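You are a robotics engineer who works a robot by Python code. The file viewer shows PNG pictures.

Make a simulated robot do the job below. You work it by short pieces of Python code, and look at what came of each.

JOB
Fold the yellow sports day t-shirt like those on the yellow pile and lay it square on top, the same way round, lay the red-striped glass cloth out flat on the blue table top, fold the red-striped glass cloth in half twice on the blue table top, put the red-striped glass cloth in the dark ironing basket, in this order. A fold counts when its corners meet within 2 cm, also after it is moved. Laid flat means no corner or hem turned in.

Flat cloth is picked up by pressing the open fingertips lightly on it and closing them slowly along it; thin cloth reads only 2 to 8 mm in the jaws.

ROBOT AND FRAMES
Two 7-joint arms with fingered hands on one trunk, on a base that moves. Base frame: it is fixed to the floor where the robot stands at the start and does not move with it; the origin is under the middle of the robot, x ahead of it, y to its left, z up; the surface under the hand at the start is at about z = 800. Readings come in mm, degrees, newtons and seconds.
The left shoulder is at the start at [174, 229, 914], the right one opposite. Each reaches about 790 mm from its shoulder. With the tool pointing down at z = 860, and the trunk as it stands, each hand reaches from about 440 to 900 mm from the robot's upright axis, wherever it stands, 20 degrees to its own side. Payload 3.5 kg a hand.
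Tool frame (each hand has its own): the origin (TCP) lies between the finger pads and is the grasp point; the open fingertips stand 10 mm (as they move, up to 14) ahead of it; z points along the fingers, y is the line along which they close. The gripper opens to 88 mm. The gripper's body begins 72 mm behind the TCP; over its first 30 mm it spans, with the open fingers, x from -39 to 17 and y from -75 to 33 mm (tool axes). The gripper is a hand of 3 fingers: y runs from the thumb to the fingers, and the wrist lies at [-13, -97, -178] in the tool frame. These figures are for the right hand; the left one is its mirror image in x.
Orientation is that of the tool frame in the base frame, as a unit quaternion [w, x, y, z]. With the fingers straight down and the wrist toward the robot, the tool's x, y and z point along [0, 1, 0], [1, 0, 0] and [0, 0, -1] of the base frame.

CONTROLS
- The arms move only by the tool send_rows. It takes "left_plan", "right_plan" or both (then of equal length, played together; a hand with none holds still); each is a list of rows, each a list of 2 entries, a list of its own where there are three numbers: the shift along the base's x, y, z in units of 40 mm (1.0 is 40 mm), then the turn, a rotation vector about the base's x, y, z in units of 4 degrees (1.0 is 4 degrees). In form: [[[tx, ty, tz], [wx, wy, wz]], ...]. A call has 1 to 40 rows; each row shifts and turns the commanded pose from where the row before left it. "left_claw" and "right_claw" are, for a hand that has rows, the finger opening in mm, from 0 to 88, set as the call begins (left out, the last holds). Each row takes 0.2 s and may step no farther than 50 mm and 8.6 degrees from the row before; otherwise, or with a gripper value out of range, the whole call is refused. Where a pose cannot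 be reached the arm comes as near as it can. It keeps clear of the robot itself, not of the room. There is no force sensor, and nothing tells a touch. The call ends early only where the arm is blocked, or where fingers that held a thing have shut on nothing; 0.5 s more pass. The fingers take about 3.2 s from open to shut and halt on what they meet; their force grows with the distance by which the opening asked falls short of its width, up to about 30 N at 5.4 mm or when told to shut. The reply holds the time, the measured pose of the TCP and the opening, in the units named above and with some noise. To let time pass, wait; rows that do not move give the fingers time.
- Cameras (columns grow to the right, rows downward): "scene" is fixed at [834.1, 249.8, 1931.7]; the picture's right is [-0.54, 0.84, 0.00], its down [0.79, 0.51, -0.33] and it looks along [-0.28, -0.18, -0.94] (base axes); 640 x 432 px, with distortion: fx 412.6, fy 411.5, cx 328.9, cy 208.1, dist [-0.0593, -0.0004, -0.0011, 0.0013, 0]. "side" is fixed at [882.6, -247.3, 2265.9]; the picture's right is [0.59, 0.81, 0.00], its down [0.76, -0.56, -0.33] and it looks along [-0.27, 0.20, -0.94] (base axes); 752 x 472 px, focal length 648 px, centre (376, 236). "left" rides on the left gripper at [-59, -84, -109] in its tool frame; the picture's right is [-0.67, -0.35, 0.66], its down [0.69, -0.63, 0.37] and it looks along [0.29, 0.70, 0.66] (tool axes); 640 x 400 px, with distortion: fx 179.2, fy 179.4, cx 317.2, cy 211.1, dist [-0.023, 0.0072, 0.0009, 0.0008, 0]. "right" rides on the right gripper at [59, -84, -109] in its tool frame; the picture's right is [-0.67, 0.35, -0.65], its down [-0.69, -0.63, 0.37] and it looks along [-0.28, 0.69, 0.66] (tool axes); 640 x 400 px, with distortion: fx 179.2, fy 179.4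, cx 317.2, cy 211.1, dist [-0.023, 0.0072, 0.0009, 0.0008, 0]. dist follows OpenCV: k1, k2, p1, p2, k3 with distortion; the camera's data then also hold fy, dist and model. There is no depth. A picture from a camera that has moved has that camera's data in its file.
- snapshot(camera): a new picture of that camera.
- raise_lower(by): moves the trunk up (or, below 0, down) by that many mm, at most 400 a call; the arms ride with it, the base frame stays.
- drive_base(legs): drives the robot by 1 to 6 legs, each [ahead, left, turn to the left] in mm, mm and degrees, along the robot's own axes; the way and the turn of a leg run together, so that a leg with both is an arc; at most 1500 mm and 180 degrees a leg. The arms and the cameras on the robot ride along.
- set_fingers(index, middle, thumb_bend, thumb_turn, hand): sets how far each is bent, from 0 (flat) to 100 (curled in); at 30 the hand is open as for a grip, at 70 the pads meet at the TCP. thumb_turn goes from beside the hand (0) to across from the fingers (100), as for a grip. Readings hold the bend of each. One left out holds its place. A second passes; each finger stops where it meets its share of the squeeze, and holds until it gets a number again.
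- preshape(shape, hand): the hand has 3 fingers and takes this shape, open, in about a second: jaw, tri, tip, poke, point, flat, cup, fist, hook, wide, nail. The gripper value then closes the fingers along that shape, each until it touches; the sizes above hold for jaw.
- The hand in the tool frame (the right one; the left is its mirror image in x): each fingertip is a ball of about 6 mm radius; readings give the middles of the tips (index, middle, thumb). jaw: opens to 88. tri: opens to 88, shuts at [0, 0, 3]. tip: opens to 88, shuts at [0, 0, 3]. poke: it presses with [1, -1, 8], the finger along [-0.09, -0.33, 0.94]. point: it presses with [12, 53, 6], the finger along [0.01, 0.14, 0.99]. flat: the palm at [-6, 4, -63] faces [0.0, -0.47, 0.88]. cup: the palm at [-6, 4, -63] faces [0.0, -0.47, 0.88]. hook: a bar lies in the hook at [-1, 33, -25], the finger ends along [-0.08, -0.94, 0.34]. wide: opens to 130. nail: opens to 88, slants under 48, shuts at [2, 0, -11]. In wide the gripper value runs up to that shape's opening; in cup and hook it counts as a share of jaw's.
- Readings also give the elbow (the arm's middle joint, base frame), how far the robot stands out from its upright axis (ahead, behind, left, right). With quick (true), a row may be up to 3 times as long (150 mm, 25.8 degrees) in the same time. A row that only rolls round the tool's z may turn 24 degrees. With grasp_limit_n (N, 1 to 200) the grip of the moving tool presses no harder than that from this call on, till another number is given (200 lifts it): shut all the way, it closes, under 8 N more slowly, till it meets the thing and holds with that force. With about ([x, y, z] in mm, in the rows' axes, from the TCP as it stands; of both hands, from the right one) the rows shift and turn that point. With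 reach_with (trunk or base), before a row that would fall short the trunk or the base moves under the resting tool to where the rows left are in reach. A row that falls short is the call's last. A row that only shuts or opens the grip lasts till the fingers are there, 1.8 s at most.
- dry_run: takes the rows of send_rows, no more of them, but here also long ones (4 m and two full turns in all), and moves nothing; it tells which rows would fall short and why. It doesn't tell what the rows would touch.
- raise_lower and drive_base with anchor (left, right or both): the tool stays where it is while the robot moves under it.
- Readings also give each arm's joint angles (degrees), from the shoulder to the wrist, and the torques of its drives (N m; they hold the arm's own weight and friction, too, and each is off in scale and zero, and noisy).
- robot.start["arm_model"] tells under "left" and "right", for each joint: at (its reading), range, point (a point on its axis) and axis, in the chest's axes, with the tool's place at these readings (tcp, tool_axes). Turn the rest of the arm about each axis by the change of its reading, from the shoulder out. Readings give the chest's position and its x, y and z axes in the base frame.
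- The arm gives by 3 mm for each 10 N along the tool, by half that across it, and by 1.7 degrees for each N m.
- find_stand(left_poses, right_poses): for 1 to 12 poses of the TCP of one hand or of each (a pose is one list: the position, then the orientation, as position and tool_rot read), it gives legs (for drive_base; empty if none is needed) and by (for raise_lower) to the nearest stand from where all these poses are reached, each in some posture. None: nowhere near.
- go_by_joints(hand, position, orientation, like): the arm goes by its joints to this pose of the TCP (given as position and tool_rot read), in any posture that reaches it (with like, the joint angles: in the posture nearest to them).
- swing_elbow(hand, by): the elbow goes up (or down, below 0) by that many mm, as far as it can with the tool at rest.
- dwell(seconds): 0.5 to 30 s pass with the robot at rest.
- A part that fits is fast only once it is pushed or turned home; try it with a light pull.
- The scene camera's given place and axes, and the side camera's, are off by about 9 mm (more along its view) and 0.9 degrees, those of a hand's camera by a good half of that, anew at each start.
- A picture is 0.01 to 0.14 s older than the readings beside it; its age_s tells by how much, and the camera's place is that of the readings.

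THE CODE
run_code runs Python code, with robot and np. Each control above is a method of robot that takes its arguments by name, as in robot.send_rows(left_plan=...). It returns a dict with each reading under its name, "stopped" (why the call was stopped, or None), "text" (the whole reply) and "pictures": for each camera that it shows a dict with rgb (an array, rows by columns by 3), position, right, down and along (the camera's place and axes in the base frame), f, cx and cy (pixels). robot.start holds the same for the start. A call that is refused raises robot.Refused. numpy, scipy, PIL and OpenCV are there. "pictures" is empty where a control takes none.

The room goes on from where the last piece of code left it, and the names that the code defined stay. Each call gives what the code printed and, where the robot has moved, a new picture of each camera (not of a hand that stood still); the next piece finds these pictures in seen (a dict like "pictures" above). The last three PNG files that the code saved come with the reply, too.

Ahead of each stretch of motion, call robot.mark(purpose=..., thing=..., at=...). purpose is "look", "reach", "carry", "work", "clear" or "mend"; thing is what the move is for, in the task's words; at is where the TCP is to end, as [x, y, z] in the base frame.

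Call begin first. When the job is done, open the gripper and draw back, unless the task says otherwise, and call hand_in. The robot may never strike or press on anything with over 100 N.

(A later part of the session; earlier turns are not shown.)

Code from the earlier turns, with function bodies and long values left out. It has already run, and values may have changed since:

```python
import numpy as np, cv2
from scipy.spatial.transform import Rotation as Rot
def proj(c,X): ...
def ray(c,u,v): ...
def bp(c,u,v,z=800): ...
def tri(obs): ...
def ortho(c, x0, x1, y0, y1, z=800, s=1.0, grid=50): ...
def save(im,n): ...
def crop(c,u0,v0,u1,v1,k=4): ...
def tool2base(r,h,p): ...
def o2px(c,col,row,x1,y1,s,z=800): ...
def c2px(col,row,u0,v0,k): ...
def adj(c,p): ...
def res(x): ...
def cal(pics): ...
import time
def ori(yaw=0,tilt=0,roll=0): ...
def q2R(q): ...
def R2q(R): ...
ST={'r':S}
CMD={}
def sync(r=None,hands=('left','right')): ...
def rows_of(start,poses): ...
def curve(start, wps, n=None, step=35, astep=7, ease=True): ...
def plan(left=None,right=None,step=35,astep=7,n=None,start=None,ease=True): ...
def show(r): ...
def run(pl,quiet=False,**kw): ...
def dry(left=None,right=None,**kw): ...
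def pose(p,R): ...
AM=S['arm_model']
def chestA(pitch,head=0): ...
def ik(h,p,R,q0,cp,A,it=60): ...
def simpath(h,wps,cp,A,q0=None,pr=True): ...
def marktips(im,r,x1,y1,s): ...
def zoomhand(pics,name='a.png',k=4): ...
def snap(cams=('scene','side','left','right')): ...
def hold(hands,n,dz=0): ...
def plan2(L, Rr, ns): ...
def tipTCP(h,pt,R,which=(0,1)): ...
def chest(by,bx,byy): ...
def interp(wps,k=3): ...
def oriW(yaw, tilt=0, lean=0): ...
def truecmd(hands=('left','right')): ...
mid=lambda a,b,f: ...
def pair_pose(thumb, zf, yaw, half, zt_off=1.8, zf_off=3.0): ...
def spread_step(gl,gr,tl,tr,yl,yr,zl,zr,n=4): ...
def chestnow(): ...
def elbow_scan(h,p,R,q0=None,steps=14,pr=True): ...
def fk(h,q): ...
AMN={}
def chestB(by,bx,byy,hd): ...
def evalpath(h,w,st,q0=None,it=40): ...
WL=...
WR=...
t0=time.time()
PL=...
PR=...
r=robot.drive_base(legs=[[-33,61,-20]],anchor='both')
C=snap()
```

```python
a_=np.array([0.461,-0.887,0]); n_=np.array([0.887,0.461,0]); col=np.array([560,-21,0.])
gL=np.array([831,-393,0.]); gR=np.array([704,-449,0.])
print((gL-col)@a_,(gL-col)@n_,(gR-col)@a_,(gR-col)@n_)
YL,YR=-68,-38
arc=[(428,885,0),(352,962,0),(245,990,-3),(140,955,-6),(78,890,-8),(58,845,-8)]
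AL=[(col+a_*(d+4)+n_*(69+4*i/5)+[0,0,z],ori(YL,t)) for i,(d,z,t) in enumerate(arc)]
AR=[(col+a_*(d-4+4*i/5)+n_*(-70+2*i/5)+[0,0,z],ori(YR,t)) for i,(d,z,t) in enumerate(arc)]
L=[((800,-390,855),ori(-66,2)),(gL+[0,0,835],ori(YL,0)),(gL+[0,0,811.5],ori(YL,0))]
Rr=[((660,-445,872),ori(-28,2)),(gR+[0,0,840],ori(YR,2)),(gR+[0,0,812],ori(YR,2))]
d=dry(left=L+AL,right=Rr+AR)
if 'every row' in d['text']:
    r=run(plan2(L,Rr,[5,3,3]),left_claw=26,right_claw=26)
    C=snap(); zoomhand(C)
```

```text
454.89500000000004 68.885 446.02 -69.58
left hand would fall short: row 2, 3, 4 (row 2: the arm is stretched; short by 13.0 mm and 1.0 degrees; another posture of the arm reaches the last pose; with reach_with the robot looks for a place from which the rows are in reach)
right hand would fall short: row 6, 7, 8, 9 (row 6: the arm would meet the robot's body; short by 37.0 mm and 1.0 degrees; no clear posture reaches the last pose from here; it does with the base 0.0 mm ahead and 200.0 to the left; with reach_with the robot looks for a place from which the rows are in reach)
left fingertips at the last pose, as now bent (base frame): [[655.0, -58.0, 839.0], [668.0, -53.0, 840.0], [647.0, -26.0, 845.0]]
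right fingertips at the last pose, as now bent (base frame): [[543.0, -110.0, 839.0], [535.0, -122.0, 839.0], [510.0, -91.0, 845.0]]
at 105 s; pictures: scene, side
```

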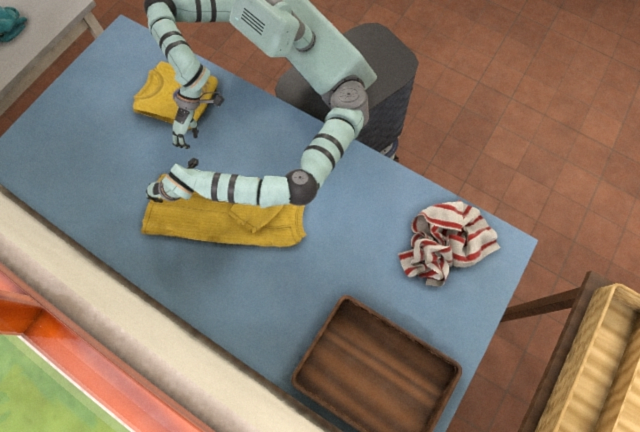

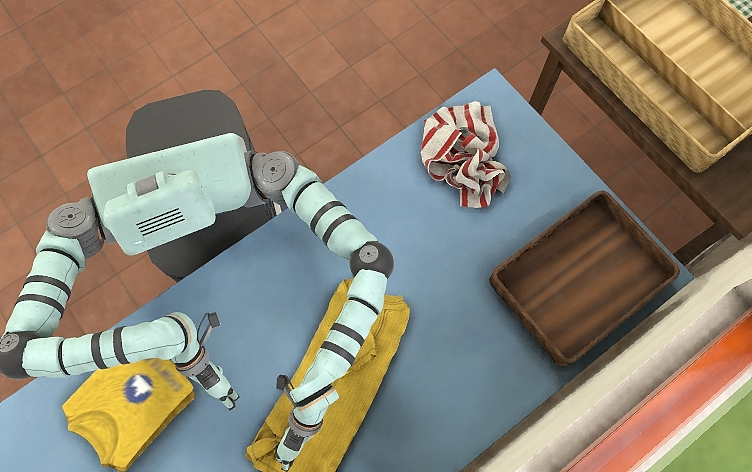

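```python
def dryq(left=None,right=None):
    a={}
    for h,w in (('left',left),('right',right)):
        if w: a[h+'_plan']=rows_of(CMD[h],[(np.array(p,float),R) for p,R in w])
    t=robot.dry_run(**a)['text']
    return ' | '.join(l[:150] for l in t.split('\n') if 'fingertips' not in l)
def mk(yaws,tilts,zs,lean=10):
    ds=[428,352,245,140,78,58]
    AL=[(col+a_*(d+4)+n_*(69+4*i/5)+[0,0,z],oriW(YL,0,lean*max(0,1-i/3))) for i,(d,z) in enumerate(zip(ds,zs))]
    AR=[(col+a_*(d-4+4*i/5)+n_*(-70+2*i/5)+[0,0,z],ori(y,t)) for i,(d,z,y,t) in enumerate(zip(ds,zs,yaws,tilts))]
    return AL,AR
L=[((800,-390,855),oriW(-66,0,6)),(gL+[0,0,835],oriW(YL,-2,10)),(gL+[0,0,811.5],oriW(YL,-2,10))]
for yaws,tilts,zs in [([-38]*6,[0]*6,[885,962,990,955,890,845]),([-35,-25,-15,-10,-10,-10],[0]*6,[885,962,990,955,890,845]),([-35,-25,-15,-10,-10,-10],[0,5,10,10,10,10],[880,940,960,935,885,845]),([-35,-20,0,10,10,10],[0,5,10,10,10,10],[880,940,960,935,885,845])]:
    AL,AR=mk(yaws,tilts,zs)
    print(yaws,'\n  both',dryq(L+AL,Rr+AR),'\n  right',dryq(None,Rr[:1]+AR[1:]))
```

```text
[-38, -38, -38, -38, -38, -38] 
  both right hand would fall short: row 6, 7, 8, 9 (row 6: the arm would meet the robot's body; short by 34.0 mm and 0.0 degrees; no clear posture reaches th 
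  right right hand would fall short: row 3, 4, 5, 6 (row 3: the arm would meet the robot's body; short by 35.0 mm and 0.0 degrees; no clear posture reaches th
[-35, -25, -15, -10, -10, -10] 
  both right hand would fall short: row 7, 8, 9 (row 7: the arm would meet the robot's body; short by 46.0 mm and 2.0 degrees; no clear posture reaches the l 
  right right hand would fall short: row 3, 4, 5, 6 (row 3: the arm would meet the other arm; short by 67.0 mm and 6.0 degrees; no clear posture reaches the l
[-35, -25, -15, -10, -10, -10] 
  both right hand would fall short: row 7, 8, 9 (row 7: the arm would meet the robot's body; short by 22.0 mm and 1.0 degrees; no clear posture reaches the l 
  right right hand would fall short: row 4, 5, 6 (row 4: the arm would meet the robot's body; short by 22.0 mm and 1.0 degrees; no clear posture reaches the l
[-35, -20, 0, 10, 10, 10] 
  both right hand would fall short: row 8, 9 (row 8: the arm would meet the robot's body; short by 49.0 mm and 0.0 degrees; no clear posture reaches the last 
  right right hand would fall short: row 5, 6 (row 5: the arm would meet the robot's body; short by 48.0 mm and 0.0 degrees; no clear posture reaches the last
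at 105 s; pictures: scene, side
```

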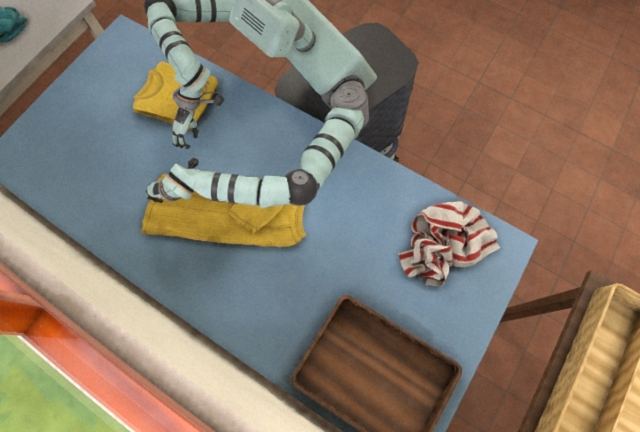

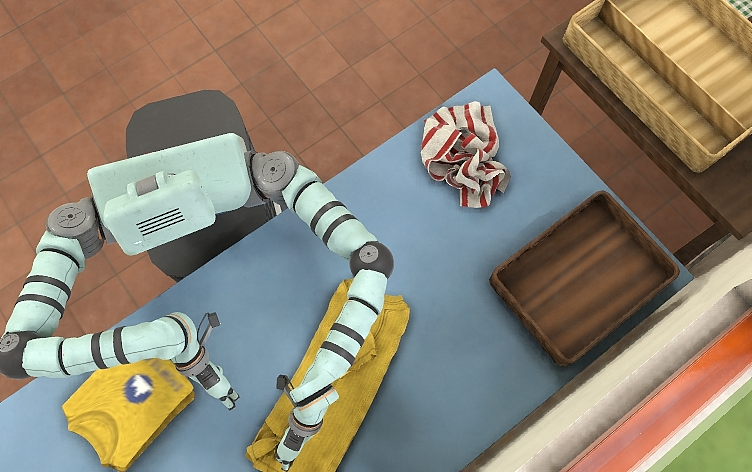

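```python
sh=-170*a_
def arcpose(d,z,i,yr=-38,lean=0,t=0):
    return (col+a_*(d+4)+n_*(69+4*i)+[0,0,z],oriW(YL,t,lean)),(col+a_*(d-4+4*i)+n_*(-70+2*i)+[0,0,z],ori(yr,t))
A1=[arcpose(430,880,0,-38,8),arcpose(380,945,.2,-38,4),arcpose(330,972,.4,-38,2)]
A2=[arcpose(115,940,.8,-34,2),arcpose(76,890,1,-32,0),arcpose(60,848,1,-30,0)]
cre=[((np.array([729,-196,850.]),oriW(-68,0,5)),(np.array([605,-260,850.]),ori(-40,0))),((np.array([729,-196,815.]),oriW(-68,0,5)),(np.array([605,-260,815.]),ori(-40,0))),((np.array([690,-240,1075.]),ori(-68,20)),(np.array([566,-304,1075.]),ori(-40,20)))]
print(dryq(L+[a[0] for a in A1]+[(a[0][0]-sh,a[0][1]) for a in A2+cre],Rr+[a[1] for a in A1]+[(a[1][0]-sh,a[1][1]) for a in A2+cre]))
```

```text
right hand would fall short: row 9 (row 9: the arm would meet the robot's body; short by 20.0 mm and 1.0 degrees; another posture of the arm reaches t
at 105 s; pictures: scene, side
```

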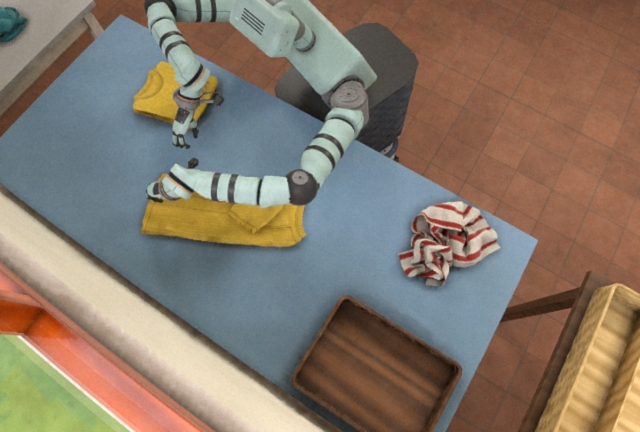

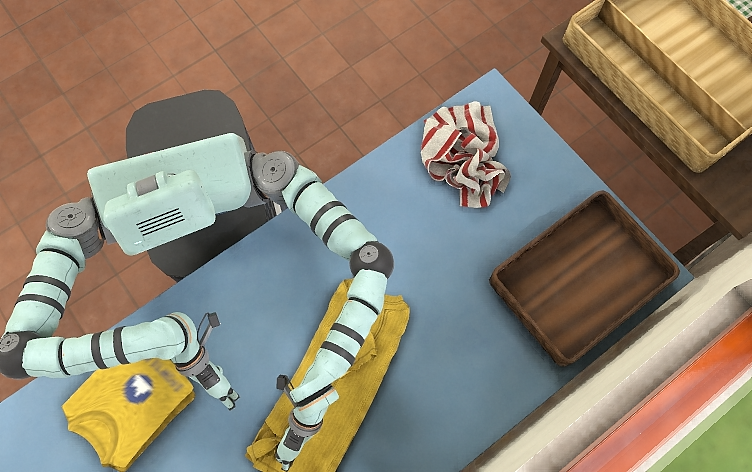

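```python
sh=-200*a_
A1=[arcpose(430,880,0,-38,8),arcpose(385,940,.2,-38,4),arcpose(345,968,.4,-38,2)]
A2=[arcpose(105,930,.8,-32,2),arcpose(74,885,1,-28,0),arcpose(56,835,1,-26,0)]
t=dryq(L+[a[0] for a in A1]+[(a[0][0]-sh,a[0][1]) for a in A2+cre],Rr+[a[1] for a in A1]+[(a[1][0]-sh,a[1][1]) for a in A2+cre]); print(t)
if 'every row' in t:
    r=run(plan2(L,Rr,[5,3,3]),left_claw=26,right_claw=26)
    C=snap(); zoomhand(C)
```

```text
every row is in reach
t 107.7 stopped: None base [19.3, -230.3, -20.3] chest [117.8, -265.1, 934.3]
  left [832.6, -391.9, 813.8] cmd [ 831.  -393.   811.5] gap 25.2 tips [[-5.9, 19.2, 3.5], [8.8, 18.9, 2.8], [-0.4, -20.1, 2.0]] J [115.4, 40.7, -71.6, 39.4, 117.2, -66.3, -10.5] T [14.22, 3.12, 2.99, 0.06, 0.06, -0.17, 0.01]
  right [703.9, -447.1, 813.6] cmd [ 704. -449.  812.] gap 23.7 tips [[4.7, 19.0, 4.2], [-8.5, 18.2, 2.9], [0.2, -19.4, 2.8]] J [129.2, 25.8, -89.3, 62.9, -140.0, 96.1, -123.0] T [11.68, 2.94, 5.24, -1.42, 0.02, 0.0, -0.12]
at 109 s; pictures: scene, right, left, side, a.png
```

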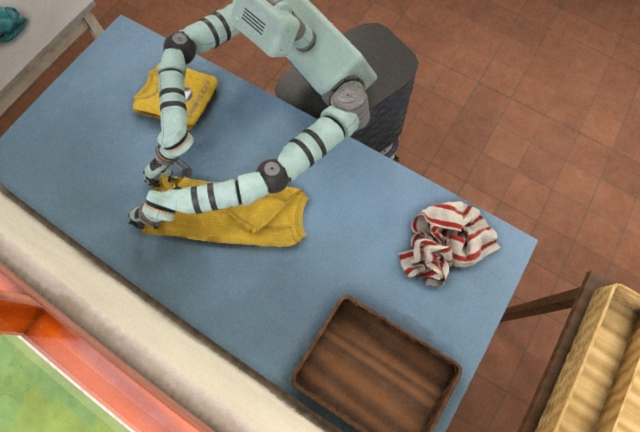

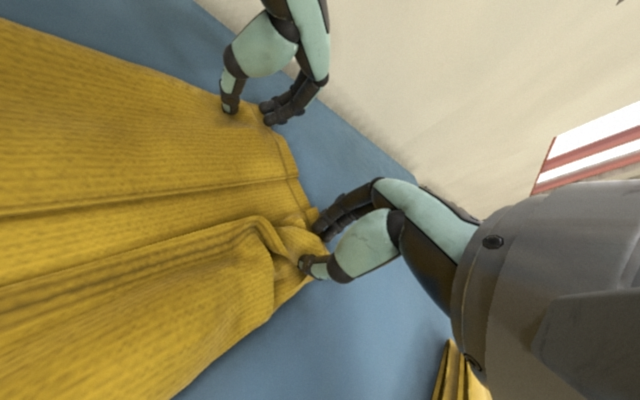

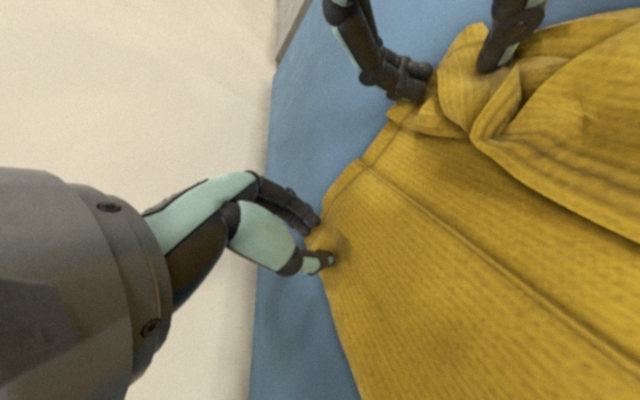

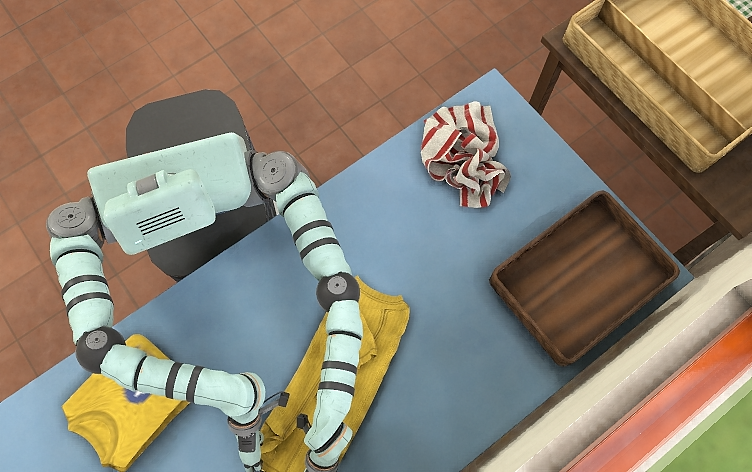

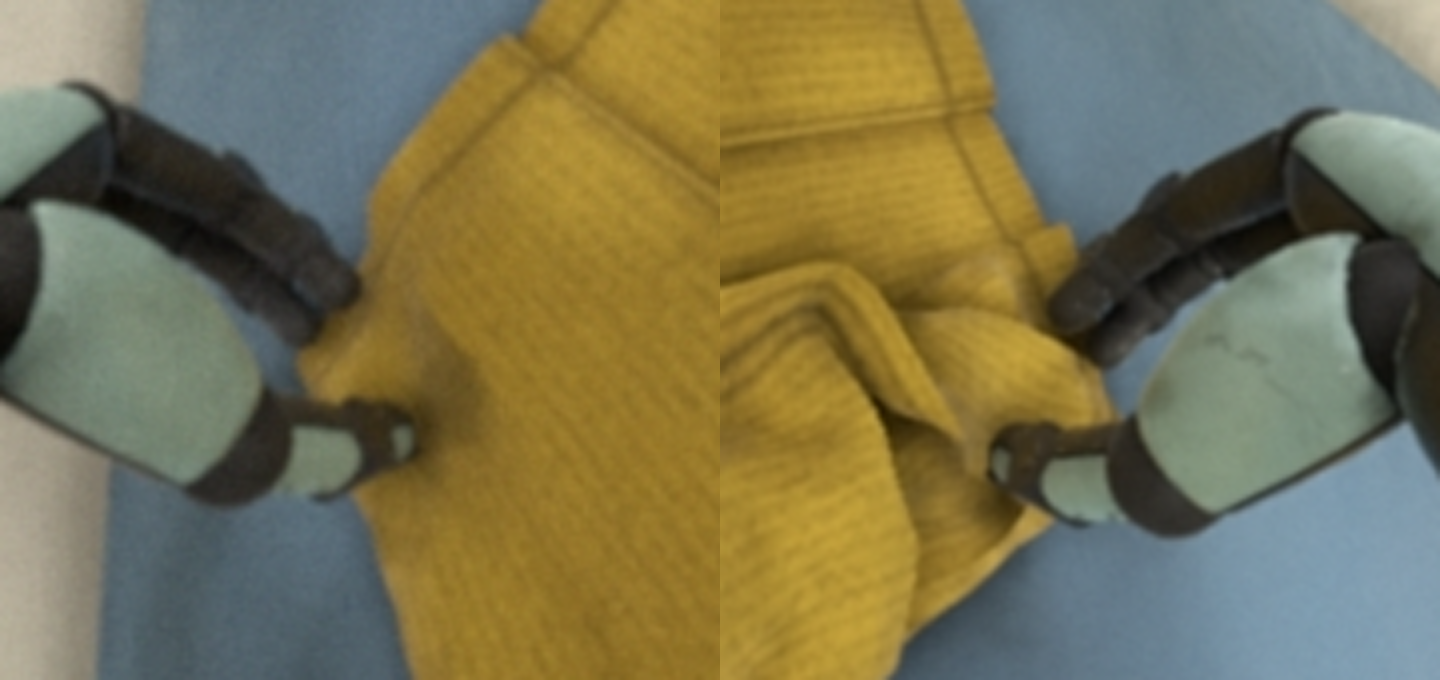

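```python
r=run(hold(['left','right'],6,-0.8),left_claw=0,right_claw=0)
robot.mark(purpose='work',thing='yellow sports day t-shirt (fold the hem up to the collar)',at=A2[-1][1][0].round().tolist())
r=run(plan2([a[0] for a in A1[:1]],[a[1] for a in A1[:1]],[5]))
C=snap(); zoomhand(C)
```

```text
t 112.0 stopped: None base [19.2, -230.3, -20.3] chest [117.6, -265.2, 934.0]
  left [832.5, -392.4, 814.1] cmd [ 831.  -393.   810.7] gap 0.0 tips [[-5.3, 7.0, 4.1], [9.9, -1.4, 1.7], [-0.8, -3.4, 2.2]] J [115.4, 40.6, -71.5, 39.3, 117.3, -66.3, -10.6] T [12.83, 3.59, 2.01, -0.05, -0.16, -0.53, -0.02]
  right [704.1, -447.4, 812.3] cmd [ 704.  -449.   811.2] gap 4.4 tips [[5.1, 6.9, 2.5], [-8.1, 7.3, 2.7], [-1.2, -4.4, -0.1]] J [129.1, 25.7, -89.4, 62.8, -140.0, 96.0, -123.1] T [12.68, 3.22, 5.52, -1.07, -0.03, 0.0, 0.01]
t 114.2 stopped: None base [19.2, -230.3, -20.3] chest [119.7, -265.5, 932.8]
  left [822.0, -374.2, 880.2] cmd [ 821.3 -374.1  880. ] gap 0.0 tips [[-5.3, 7.0, 4.1], [9.9, -1.4, 1.7], [-1.4, -3.3, 1.6]] J [121.4, 46.2, -72.5, 43.5, 123.8, -73.8, -6.4] T [17.16, 4.15, 4.5, -0.37, 0.19, 0.24, 0.01]
  right [695.0, -430.6, 880.0] cmd [ 694.3 -431.1  880. ] gap 4.4 tips [[5.1, 6.9, 2.5], [-8.1, 7.3, 2.7], [-1.2, -4.4, -0.1]] J [135.9, 25.2, -86.5, 59.0, -136.7, 103.3, -131.3] T [13.08, 4.2, 5.63, -1.6, -0.33, -0.16, 0.07]
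at 115 s; pictures: scene, right, left, side, a.png
```

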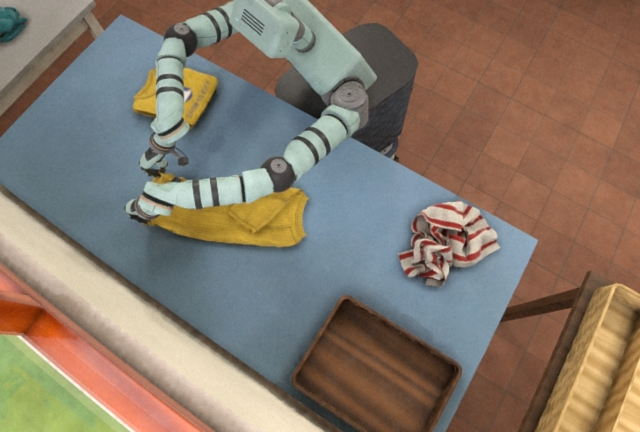

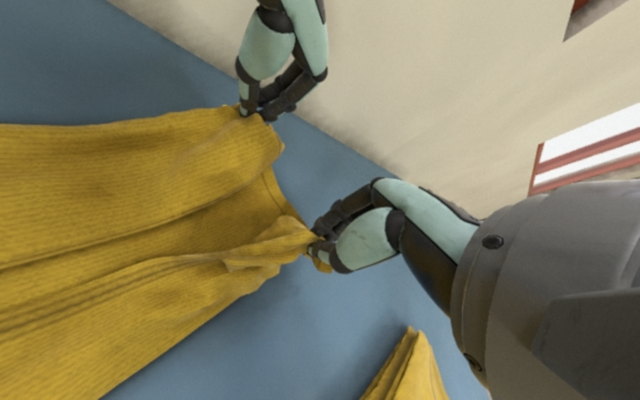

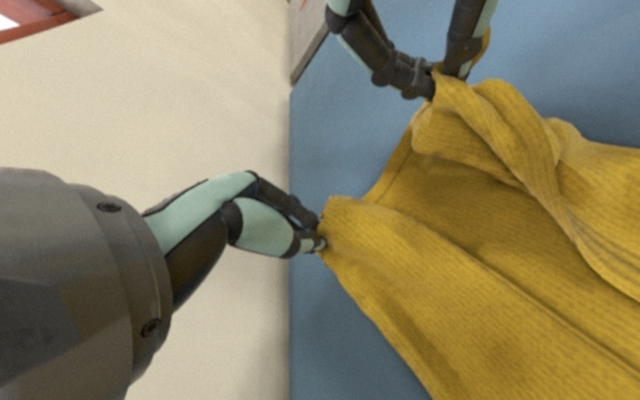

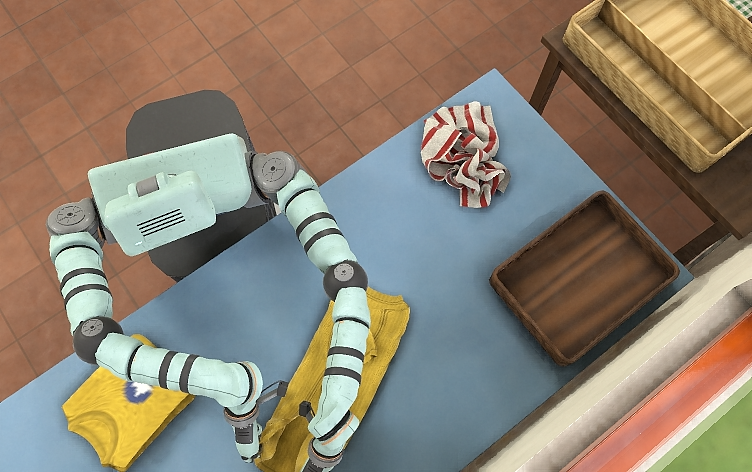

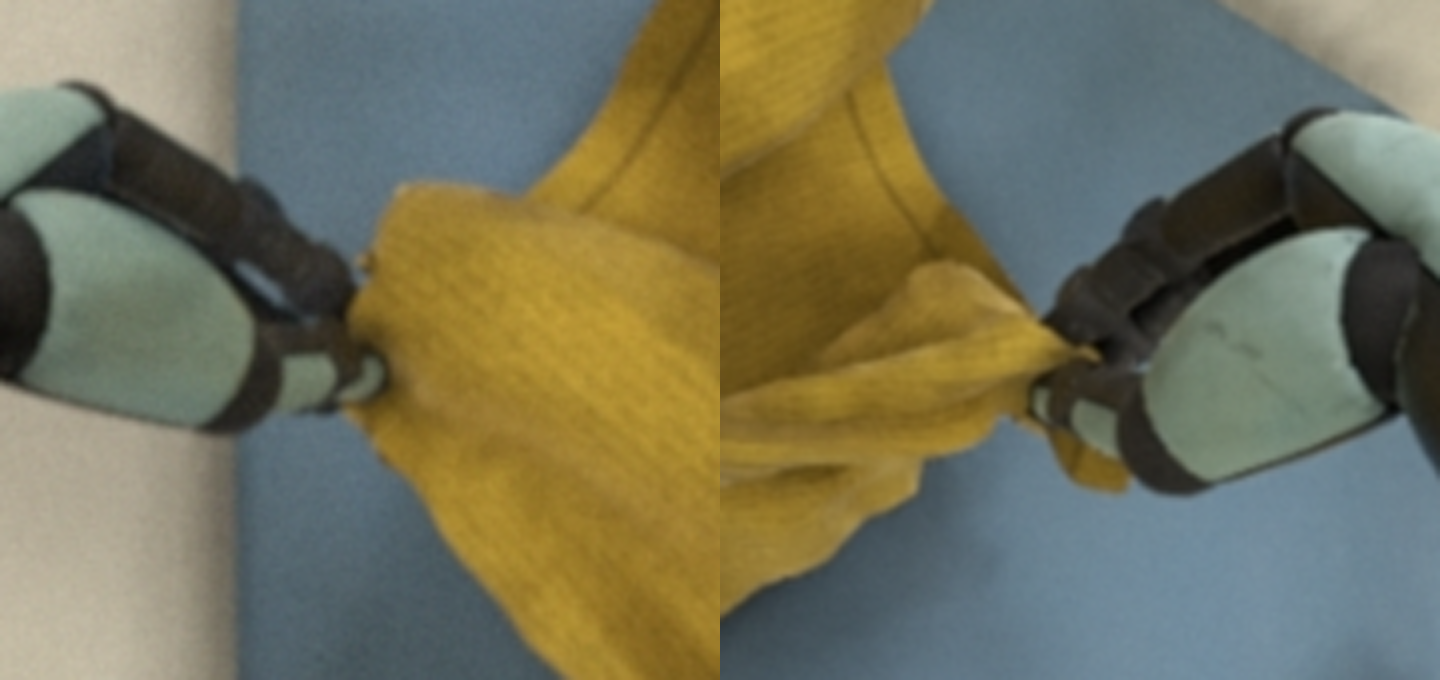

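```python
def spread(a,s): return (a[0][0]+n_*s,a[0][1]),(a[1][0]-n_*s,a[1][1])
B1=[spread(A1[1],8),spread(A1[2],14)]
t=dryq([a[0] for a in B1],[a[1] for a in B1]); print(t)
def world_leg(dx,dy,dth=0):
    hd=np.radians(ST['r']['robot x, y, heading'][2]); c,s=np.cos(hd),np.sin(hd)
    return [float(c*dx+s*dy),float(-s*dx+c*dy),float(dth)]
if 'every row' in t:
    r=run(plan2([a[0] for a in B1],[a[1] for a in B1],[4,3]))
    r=robot.drive_base(legs=[world_leg(*sh[:2])]); sync(r); show(r); truecmd()
    C=snap(); save(ortho(C['side'],440,880,-470,100,z=810,s=2.2),'b.png')
```

```text
every row is in reach
t 116.9 stopped: None base [19.2, -230.3, -20.3] chest [119.4, -265.1, 932.9]
  left [796.2, -291.2, 967.8] cmd [ 795.9 -291.6  968. ] gap 0.0 tips [[-5.3, 7.0, 4.1], [9.9, -1.4, 1.7], [-1.4, -3.3, 1.6]] J [126.8, 57.0, -67.6, 46.7, 135.6, -94.1, 1.3] T [16.31, 3.19, 4.13, 0.24, 0.24, 0.24, 0.07]
  right [644.4, -362.8, 967.6] cmd [ 644.1 -363.2  968. ] gap 4.4 tips [[5.1, 6.9, 2.5], [-8.1, 7.3, 2.7], [-1.2, -4.4, -0.1]] J [149.1, 21.8, -87.1, 59.0, -131.6, 114.6, -134.0] T [12.11, 4.33, 4.96, -2.6, -0.29, -0.14, 0.01]
t 119.2 stopped: None base [-76.2, -50.0, -20.6] chest [26.9, -88.6, 932.9]
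  left [703.8, -115.1, 967.4] cmd [ 703.8 -115.1  967.4] gap 0.0 tips [[-5.3, 7.0, 4.1], [9.9, -1.4, 1.7], [-1.4, -3.3, 1.6]] J [126.7, 56.9, -67.6, 46.7, 135.6, -94.1, 1.2] T [16.38, 3.52, 4.2, 0.29, 0.25, 0.22, 0.06]
  right [552.0, -186.7, 967.3] cmd [ 552.  -186.7  967.3] gap 4.4 tips [[5.1, 6.9, 2.5], [-8.1, 7.3, 2.7], [-1.2, -4.4, -0.1]] J [149.1, 21.8, -87.1, 59.0, -131.6, 114.5, -134.0] T [12.26, 4.81, 5.09, -2.68, -0.28, -0.12, -0.02]
left true cmd [ 704.3 -114.7  967.8] mine [ 703.8 -115.1  967.4]
right true cmd [ 551.6 -186.2  968. ] mine [ 552.  -186.7  967.3]
at 120 s; pictures: scene, right, left, side, b.png
```

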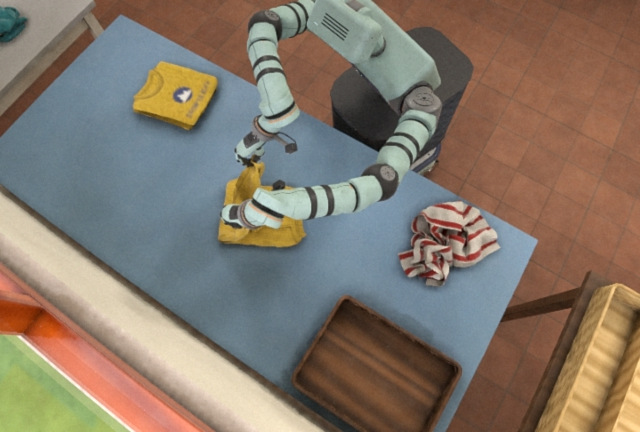

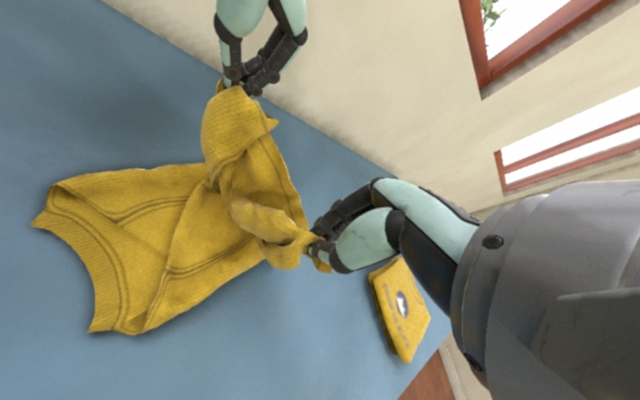

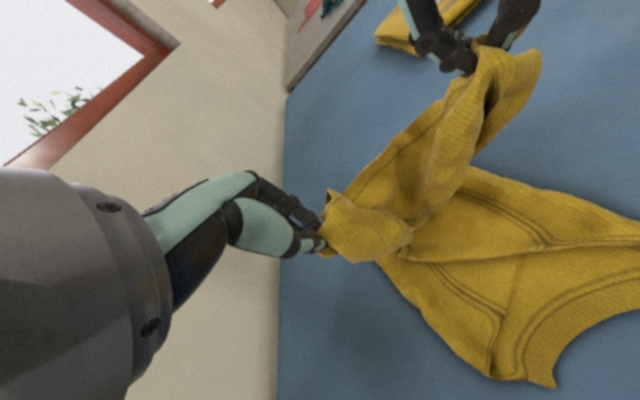

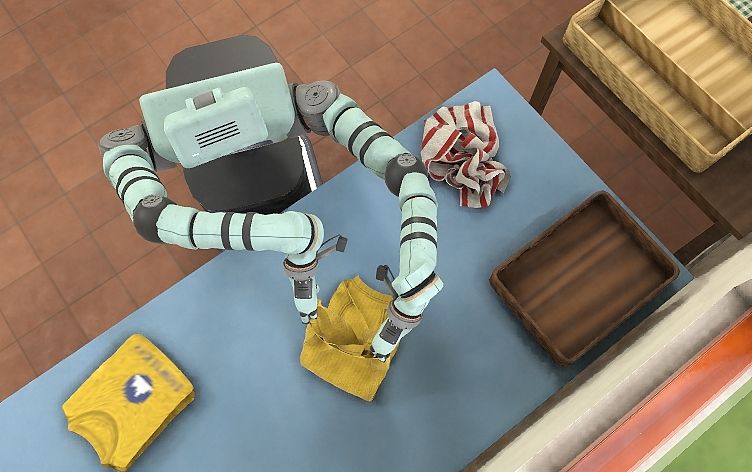

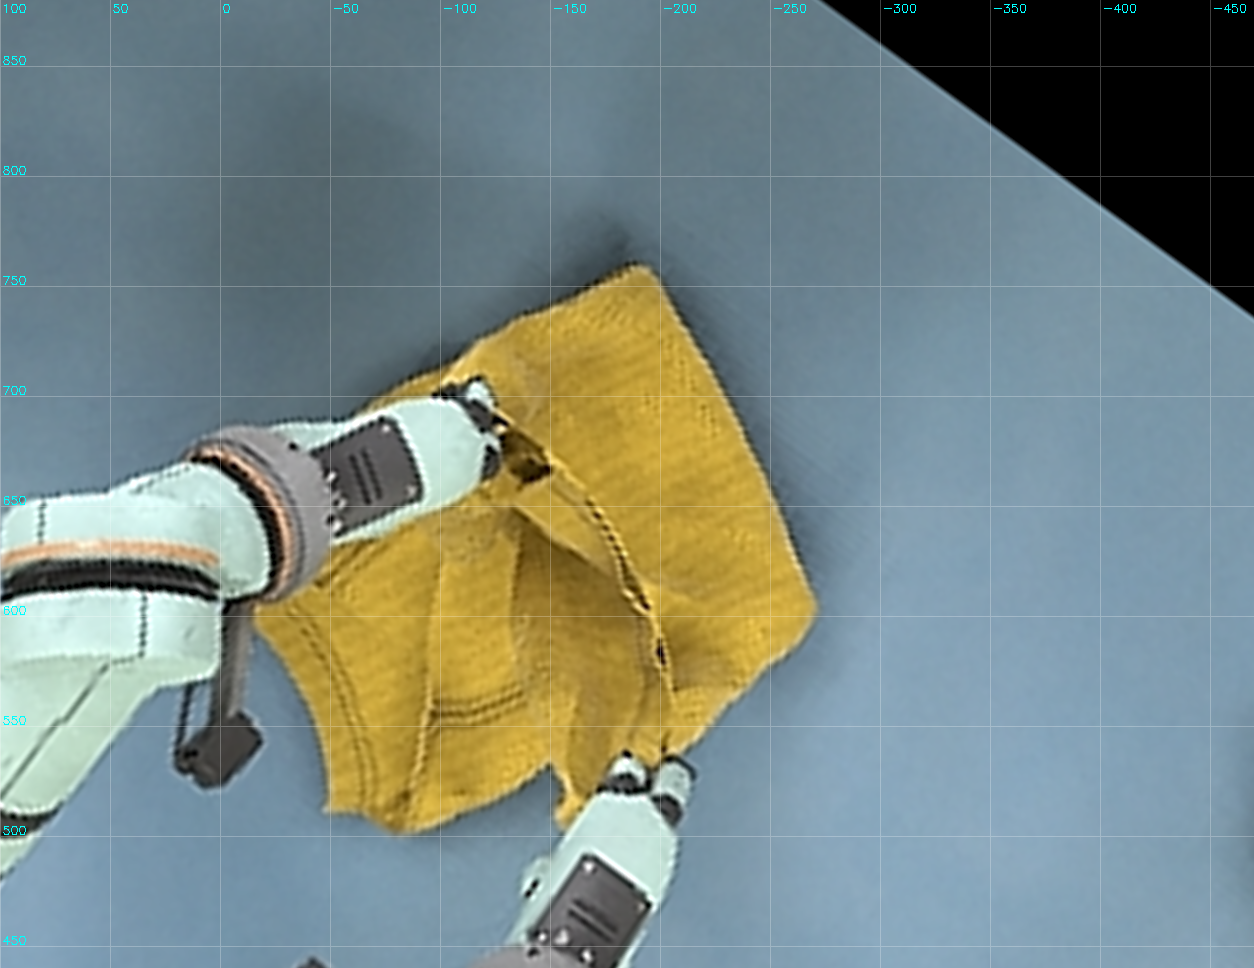

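```python
A2=[spread(arcpose(104,932,.8,-32,2),20),spread(arcpose(70,886,1,-28,0),22),spread(arcpose(52,845,1,-26,0),20)]
t=dryq([a[0] for a in A2],[a[1] for a in A2]); print(t)
if 'every row' in t:
    r=run(plan2([a[0] for a in A2],[a[1] for a in A2],[4,3,3]))
    C=snap(); save(ortho(C['side'],440,820,-350,80,z=815,s=2.6),'b.png'); save(ortho(C['scene'],440,820,-350,80,z=815,s=2.6),'a.png')
```

```text
every row is in reach
t 122.6 stopped: None base [-76.1, -50.0, -20.6] chest [26.5, -87.7, 933.1]
  left [667.6, -27.6, 845.1] cmd [668.3 -27.8 845. ] gap 0.0 tips [[-5.3, 7.0, 4.1], [9.9, -1.4, 1.7], [-1.4, -3.3, 1.6]] J [106.3, 79.5, -66.0, 80.1, 132.3, -75.6, -2.2] T [12.97, 4.3, 5.83, -0.46, 0.18, 0.29, 0.04]
  right [505.7, -108.0, 844.1] cmd [ 505.9 -107.7  845. ] gap 4.4 tips [[5.1, 6.9, 2.5], [-8.1, 7.3, 2.7], [-1.2, -4.4, -0.1]] J [139.1, 18.3, -84.9, 80.5, -137.5, 106.8, -115.4] T [10.97, 4.15, 6.65, -2.14, -0.31, -0.12, -0.03]
at 123 s; pictures: scene, right, left, side, b.png, a.png
```

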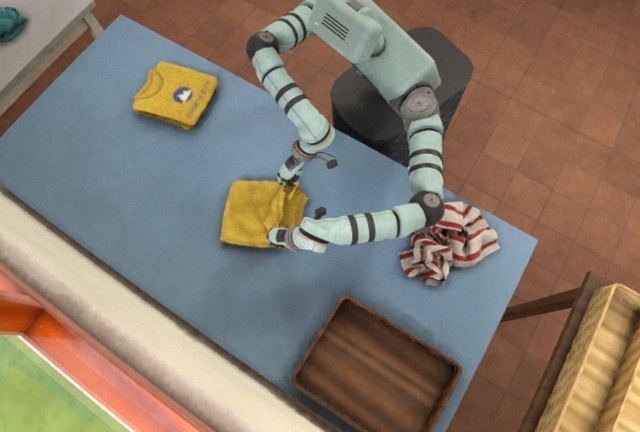

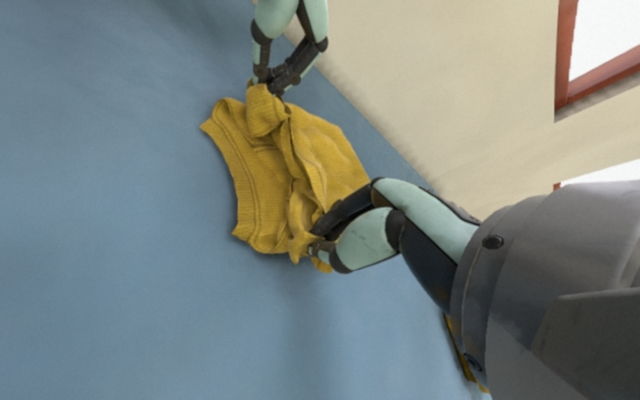

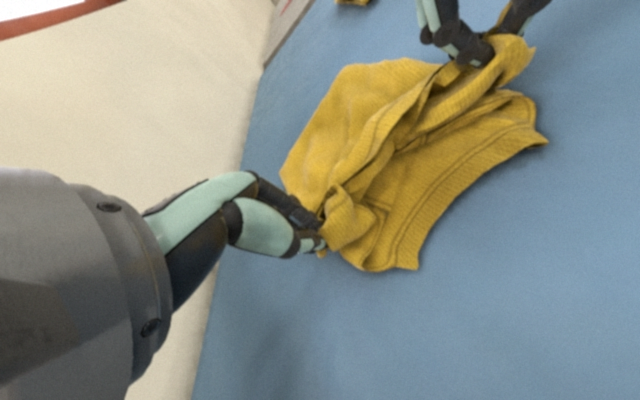

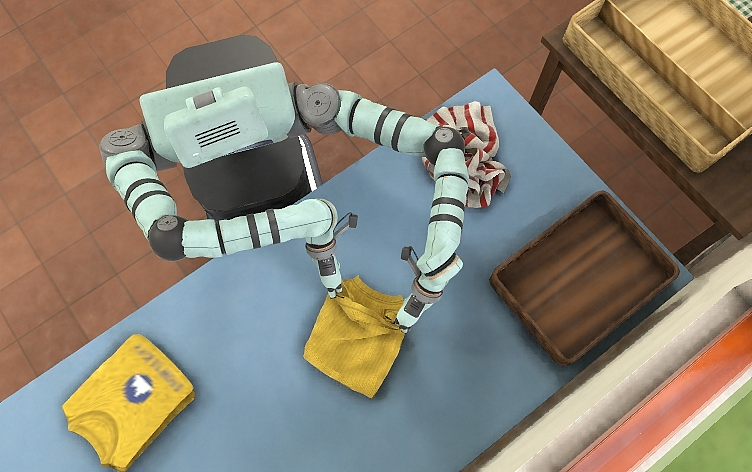

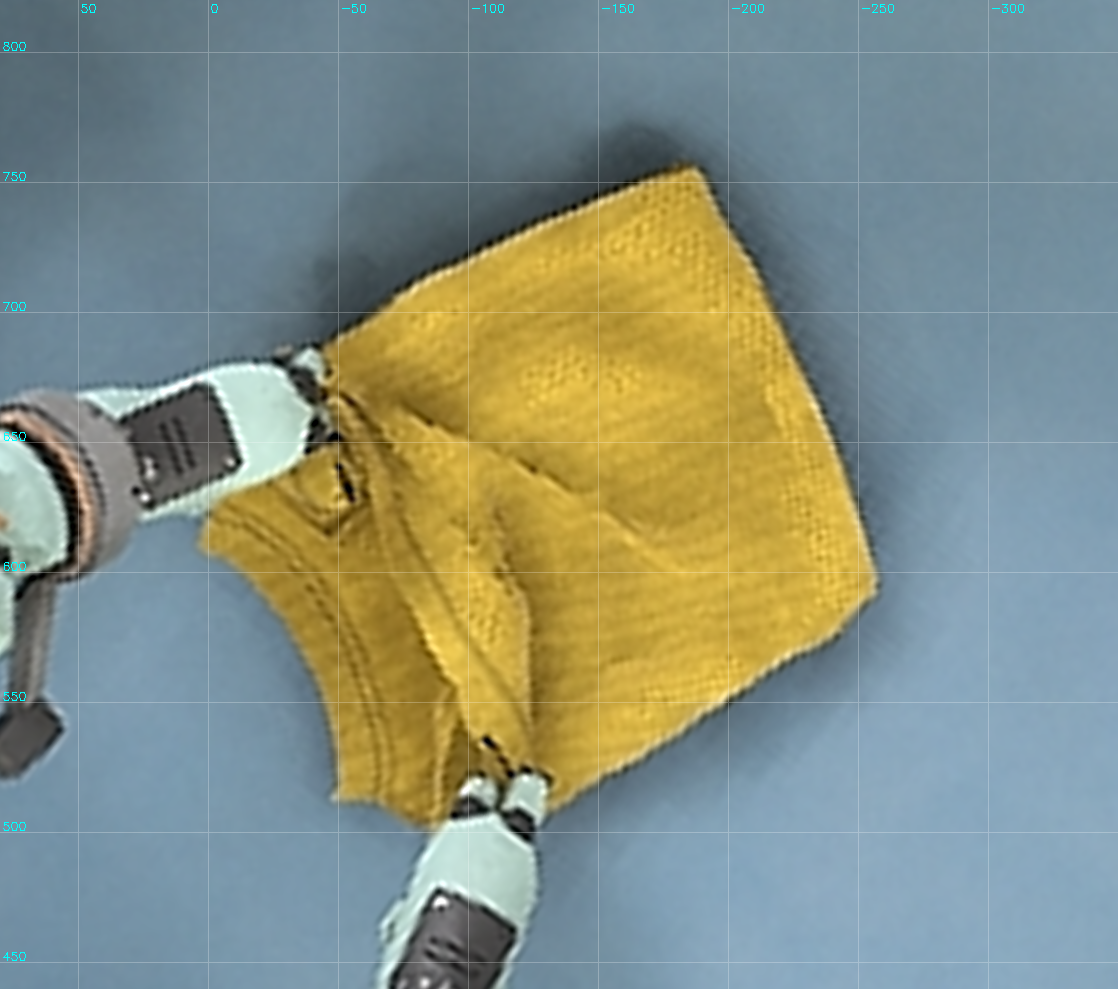

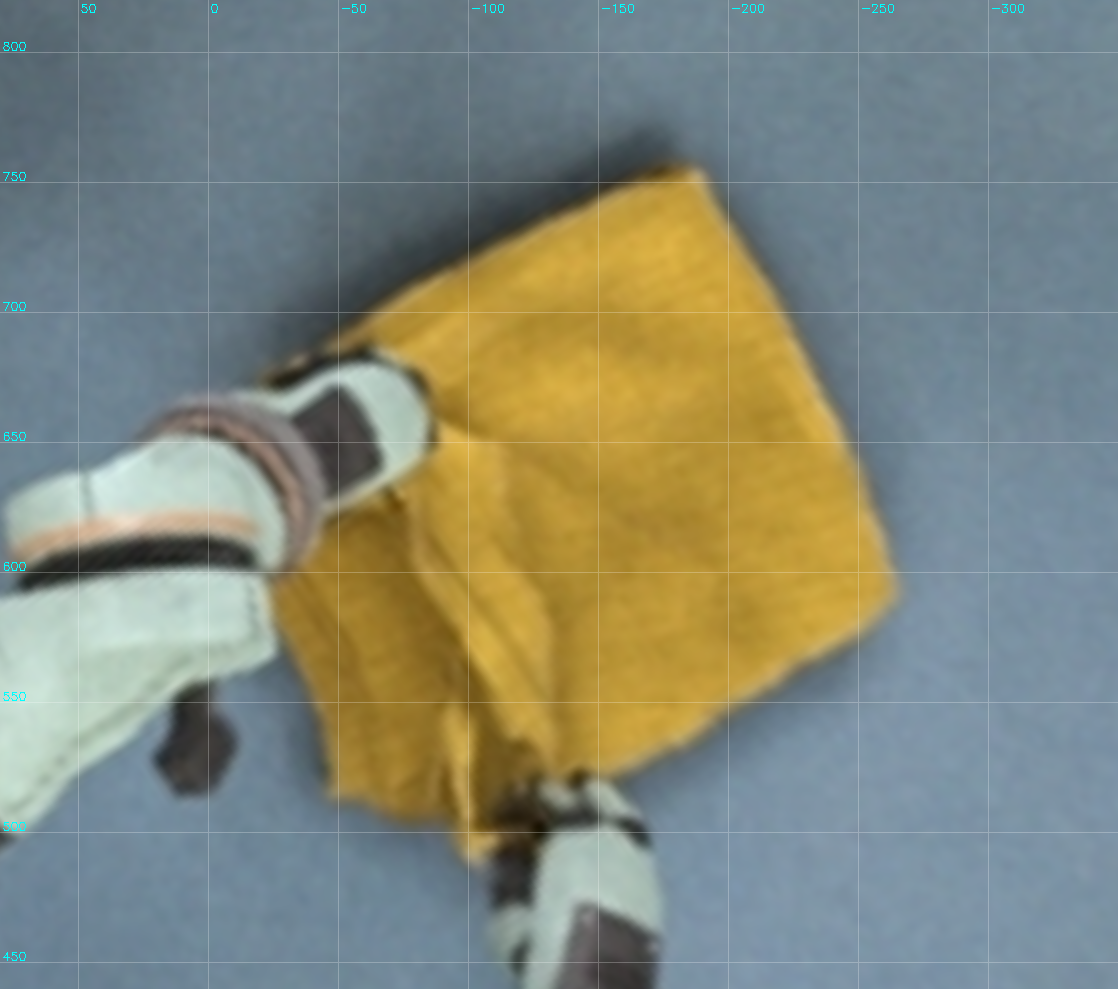

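```python
robot.mark(purpose='clear',thing='yellow sports day t-shirt',at=[520,-120,890])
a=spread(arcpose(52,836,1,-26,0),15)
r=run(plan2([a[0],a[0]],[a[1],a[1]],[2,3]),left_claw=32,right_claw=32,quiet=True)
robot.mark(purpose='reach',thing='yellow sports day t-shirt (crease corners)',at=[608,-235,815])
L=[(a[0][0]+[-5,10,45],a[0][1]),((700,-110,895),oriW(-68,0,3)),((728,-180,880),oriW(-68,0,5))]
Rr=[(a[1][0]+[-5,10,45],a[1][1]),((560,-170,895),ori(-34,0)),((606,-238,880),ori(-42,0))]
t=dryq(L,Rr); print(t)
if 'every row' in t:
    r=run(plan2(L,Rr,[3,3,3]))
    C=snap(); save(ortho(C['side'],440,820,-350,80,z=815,s=2.6),'b.png'); save(ortho(C['scene'],440,820,-350,80,z=815,s=2.6),'a.png')
```

```text
every row is in reach
t 126.7 stopped: None base [-76.1, -50.1, -20.6] chest [27.3, -88.7, 931.9]
  left [727.9, -180.4, 879.6] cmd [ 728. -180.  880.] gap 33.7 tips [[-5.2, 22.7, 2.7], [9.3, 22.6, 2.7], [-0.2, -22.7, 1.4]] J [119.1, 47.1, -66.0, 42.5, 123.8, -79.7, -5.7] T [16.93, 3.54, 4.35, 0.19, 0.26, 0.27, 0.01]
  right [605.6, -238.2, 879.3] cmd [ 606. -238.  880.] gap 32.6 tips [[4.8, 22.4, 2.8], [-8.9, 21.7, 2.7], [-0.2, -23.3, 1.7]] J [138.1, 20.0, -89.7, 52.4, -134.4, 104.9, -130.2] T [12.88, 4.31, 4.88, -2.32, -0.3, -0.23, 0.01]
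at 127 s; pictures: scene, right, left, side, b.png, a.png
```

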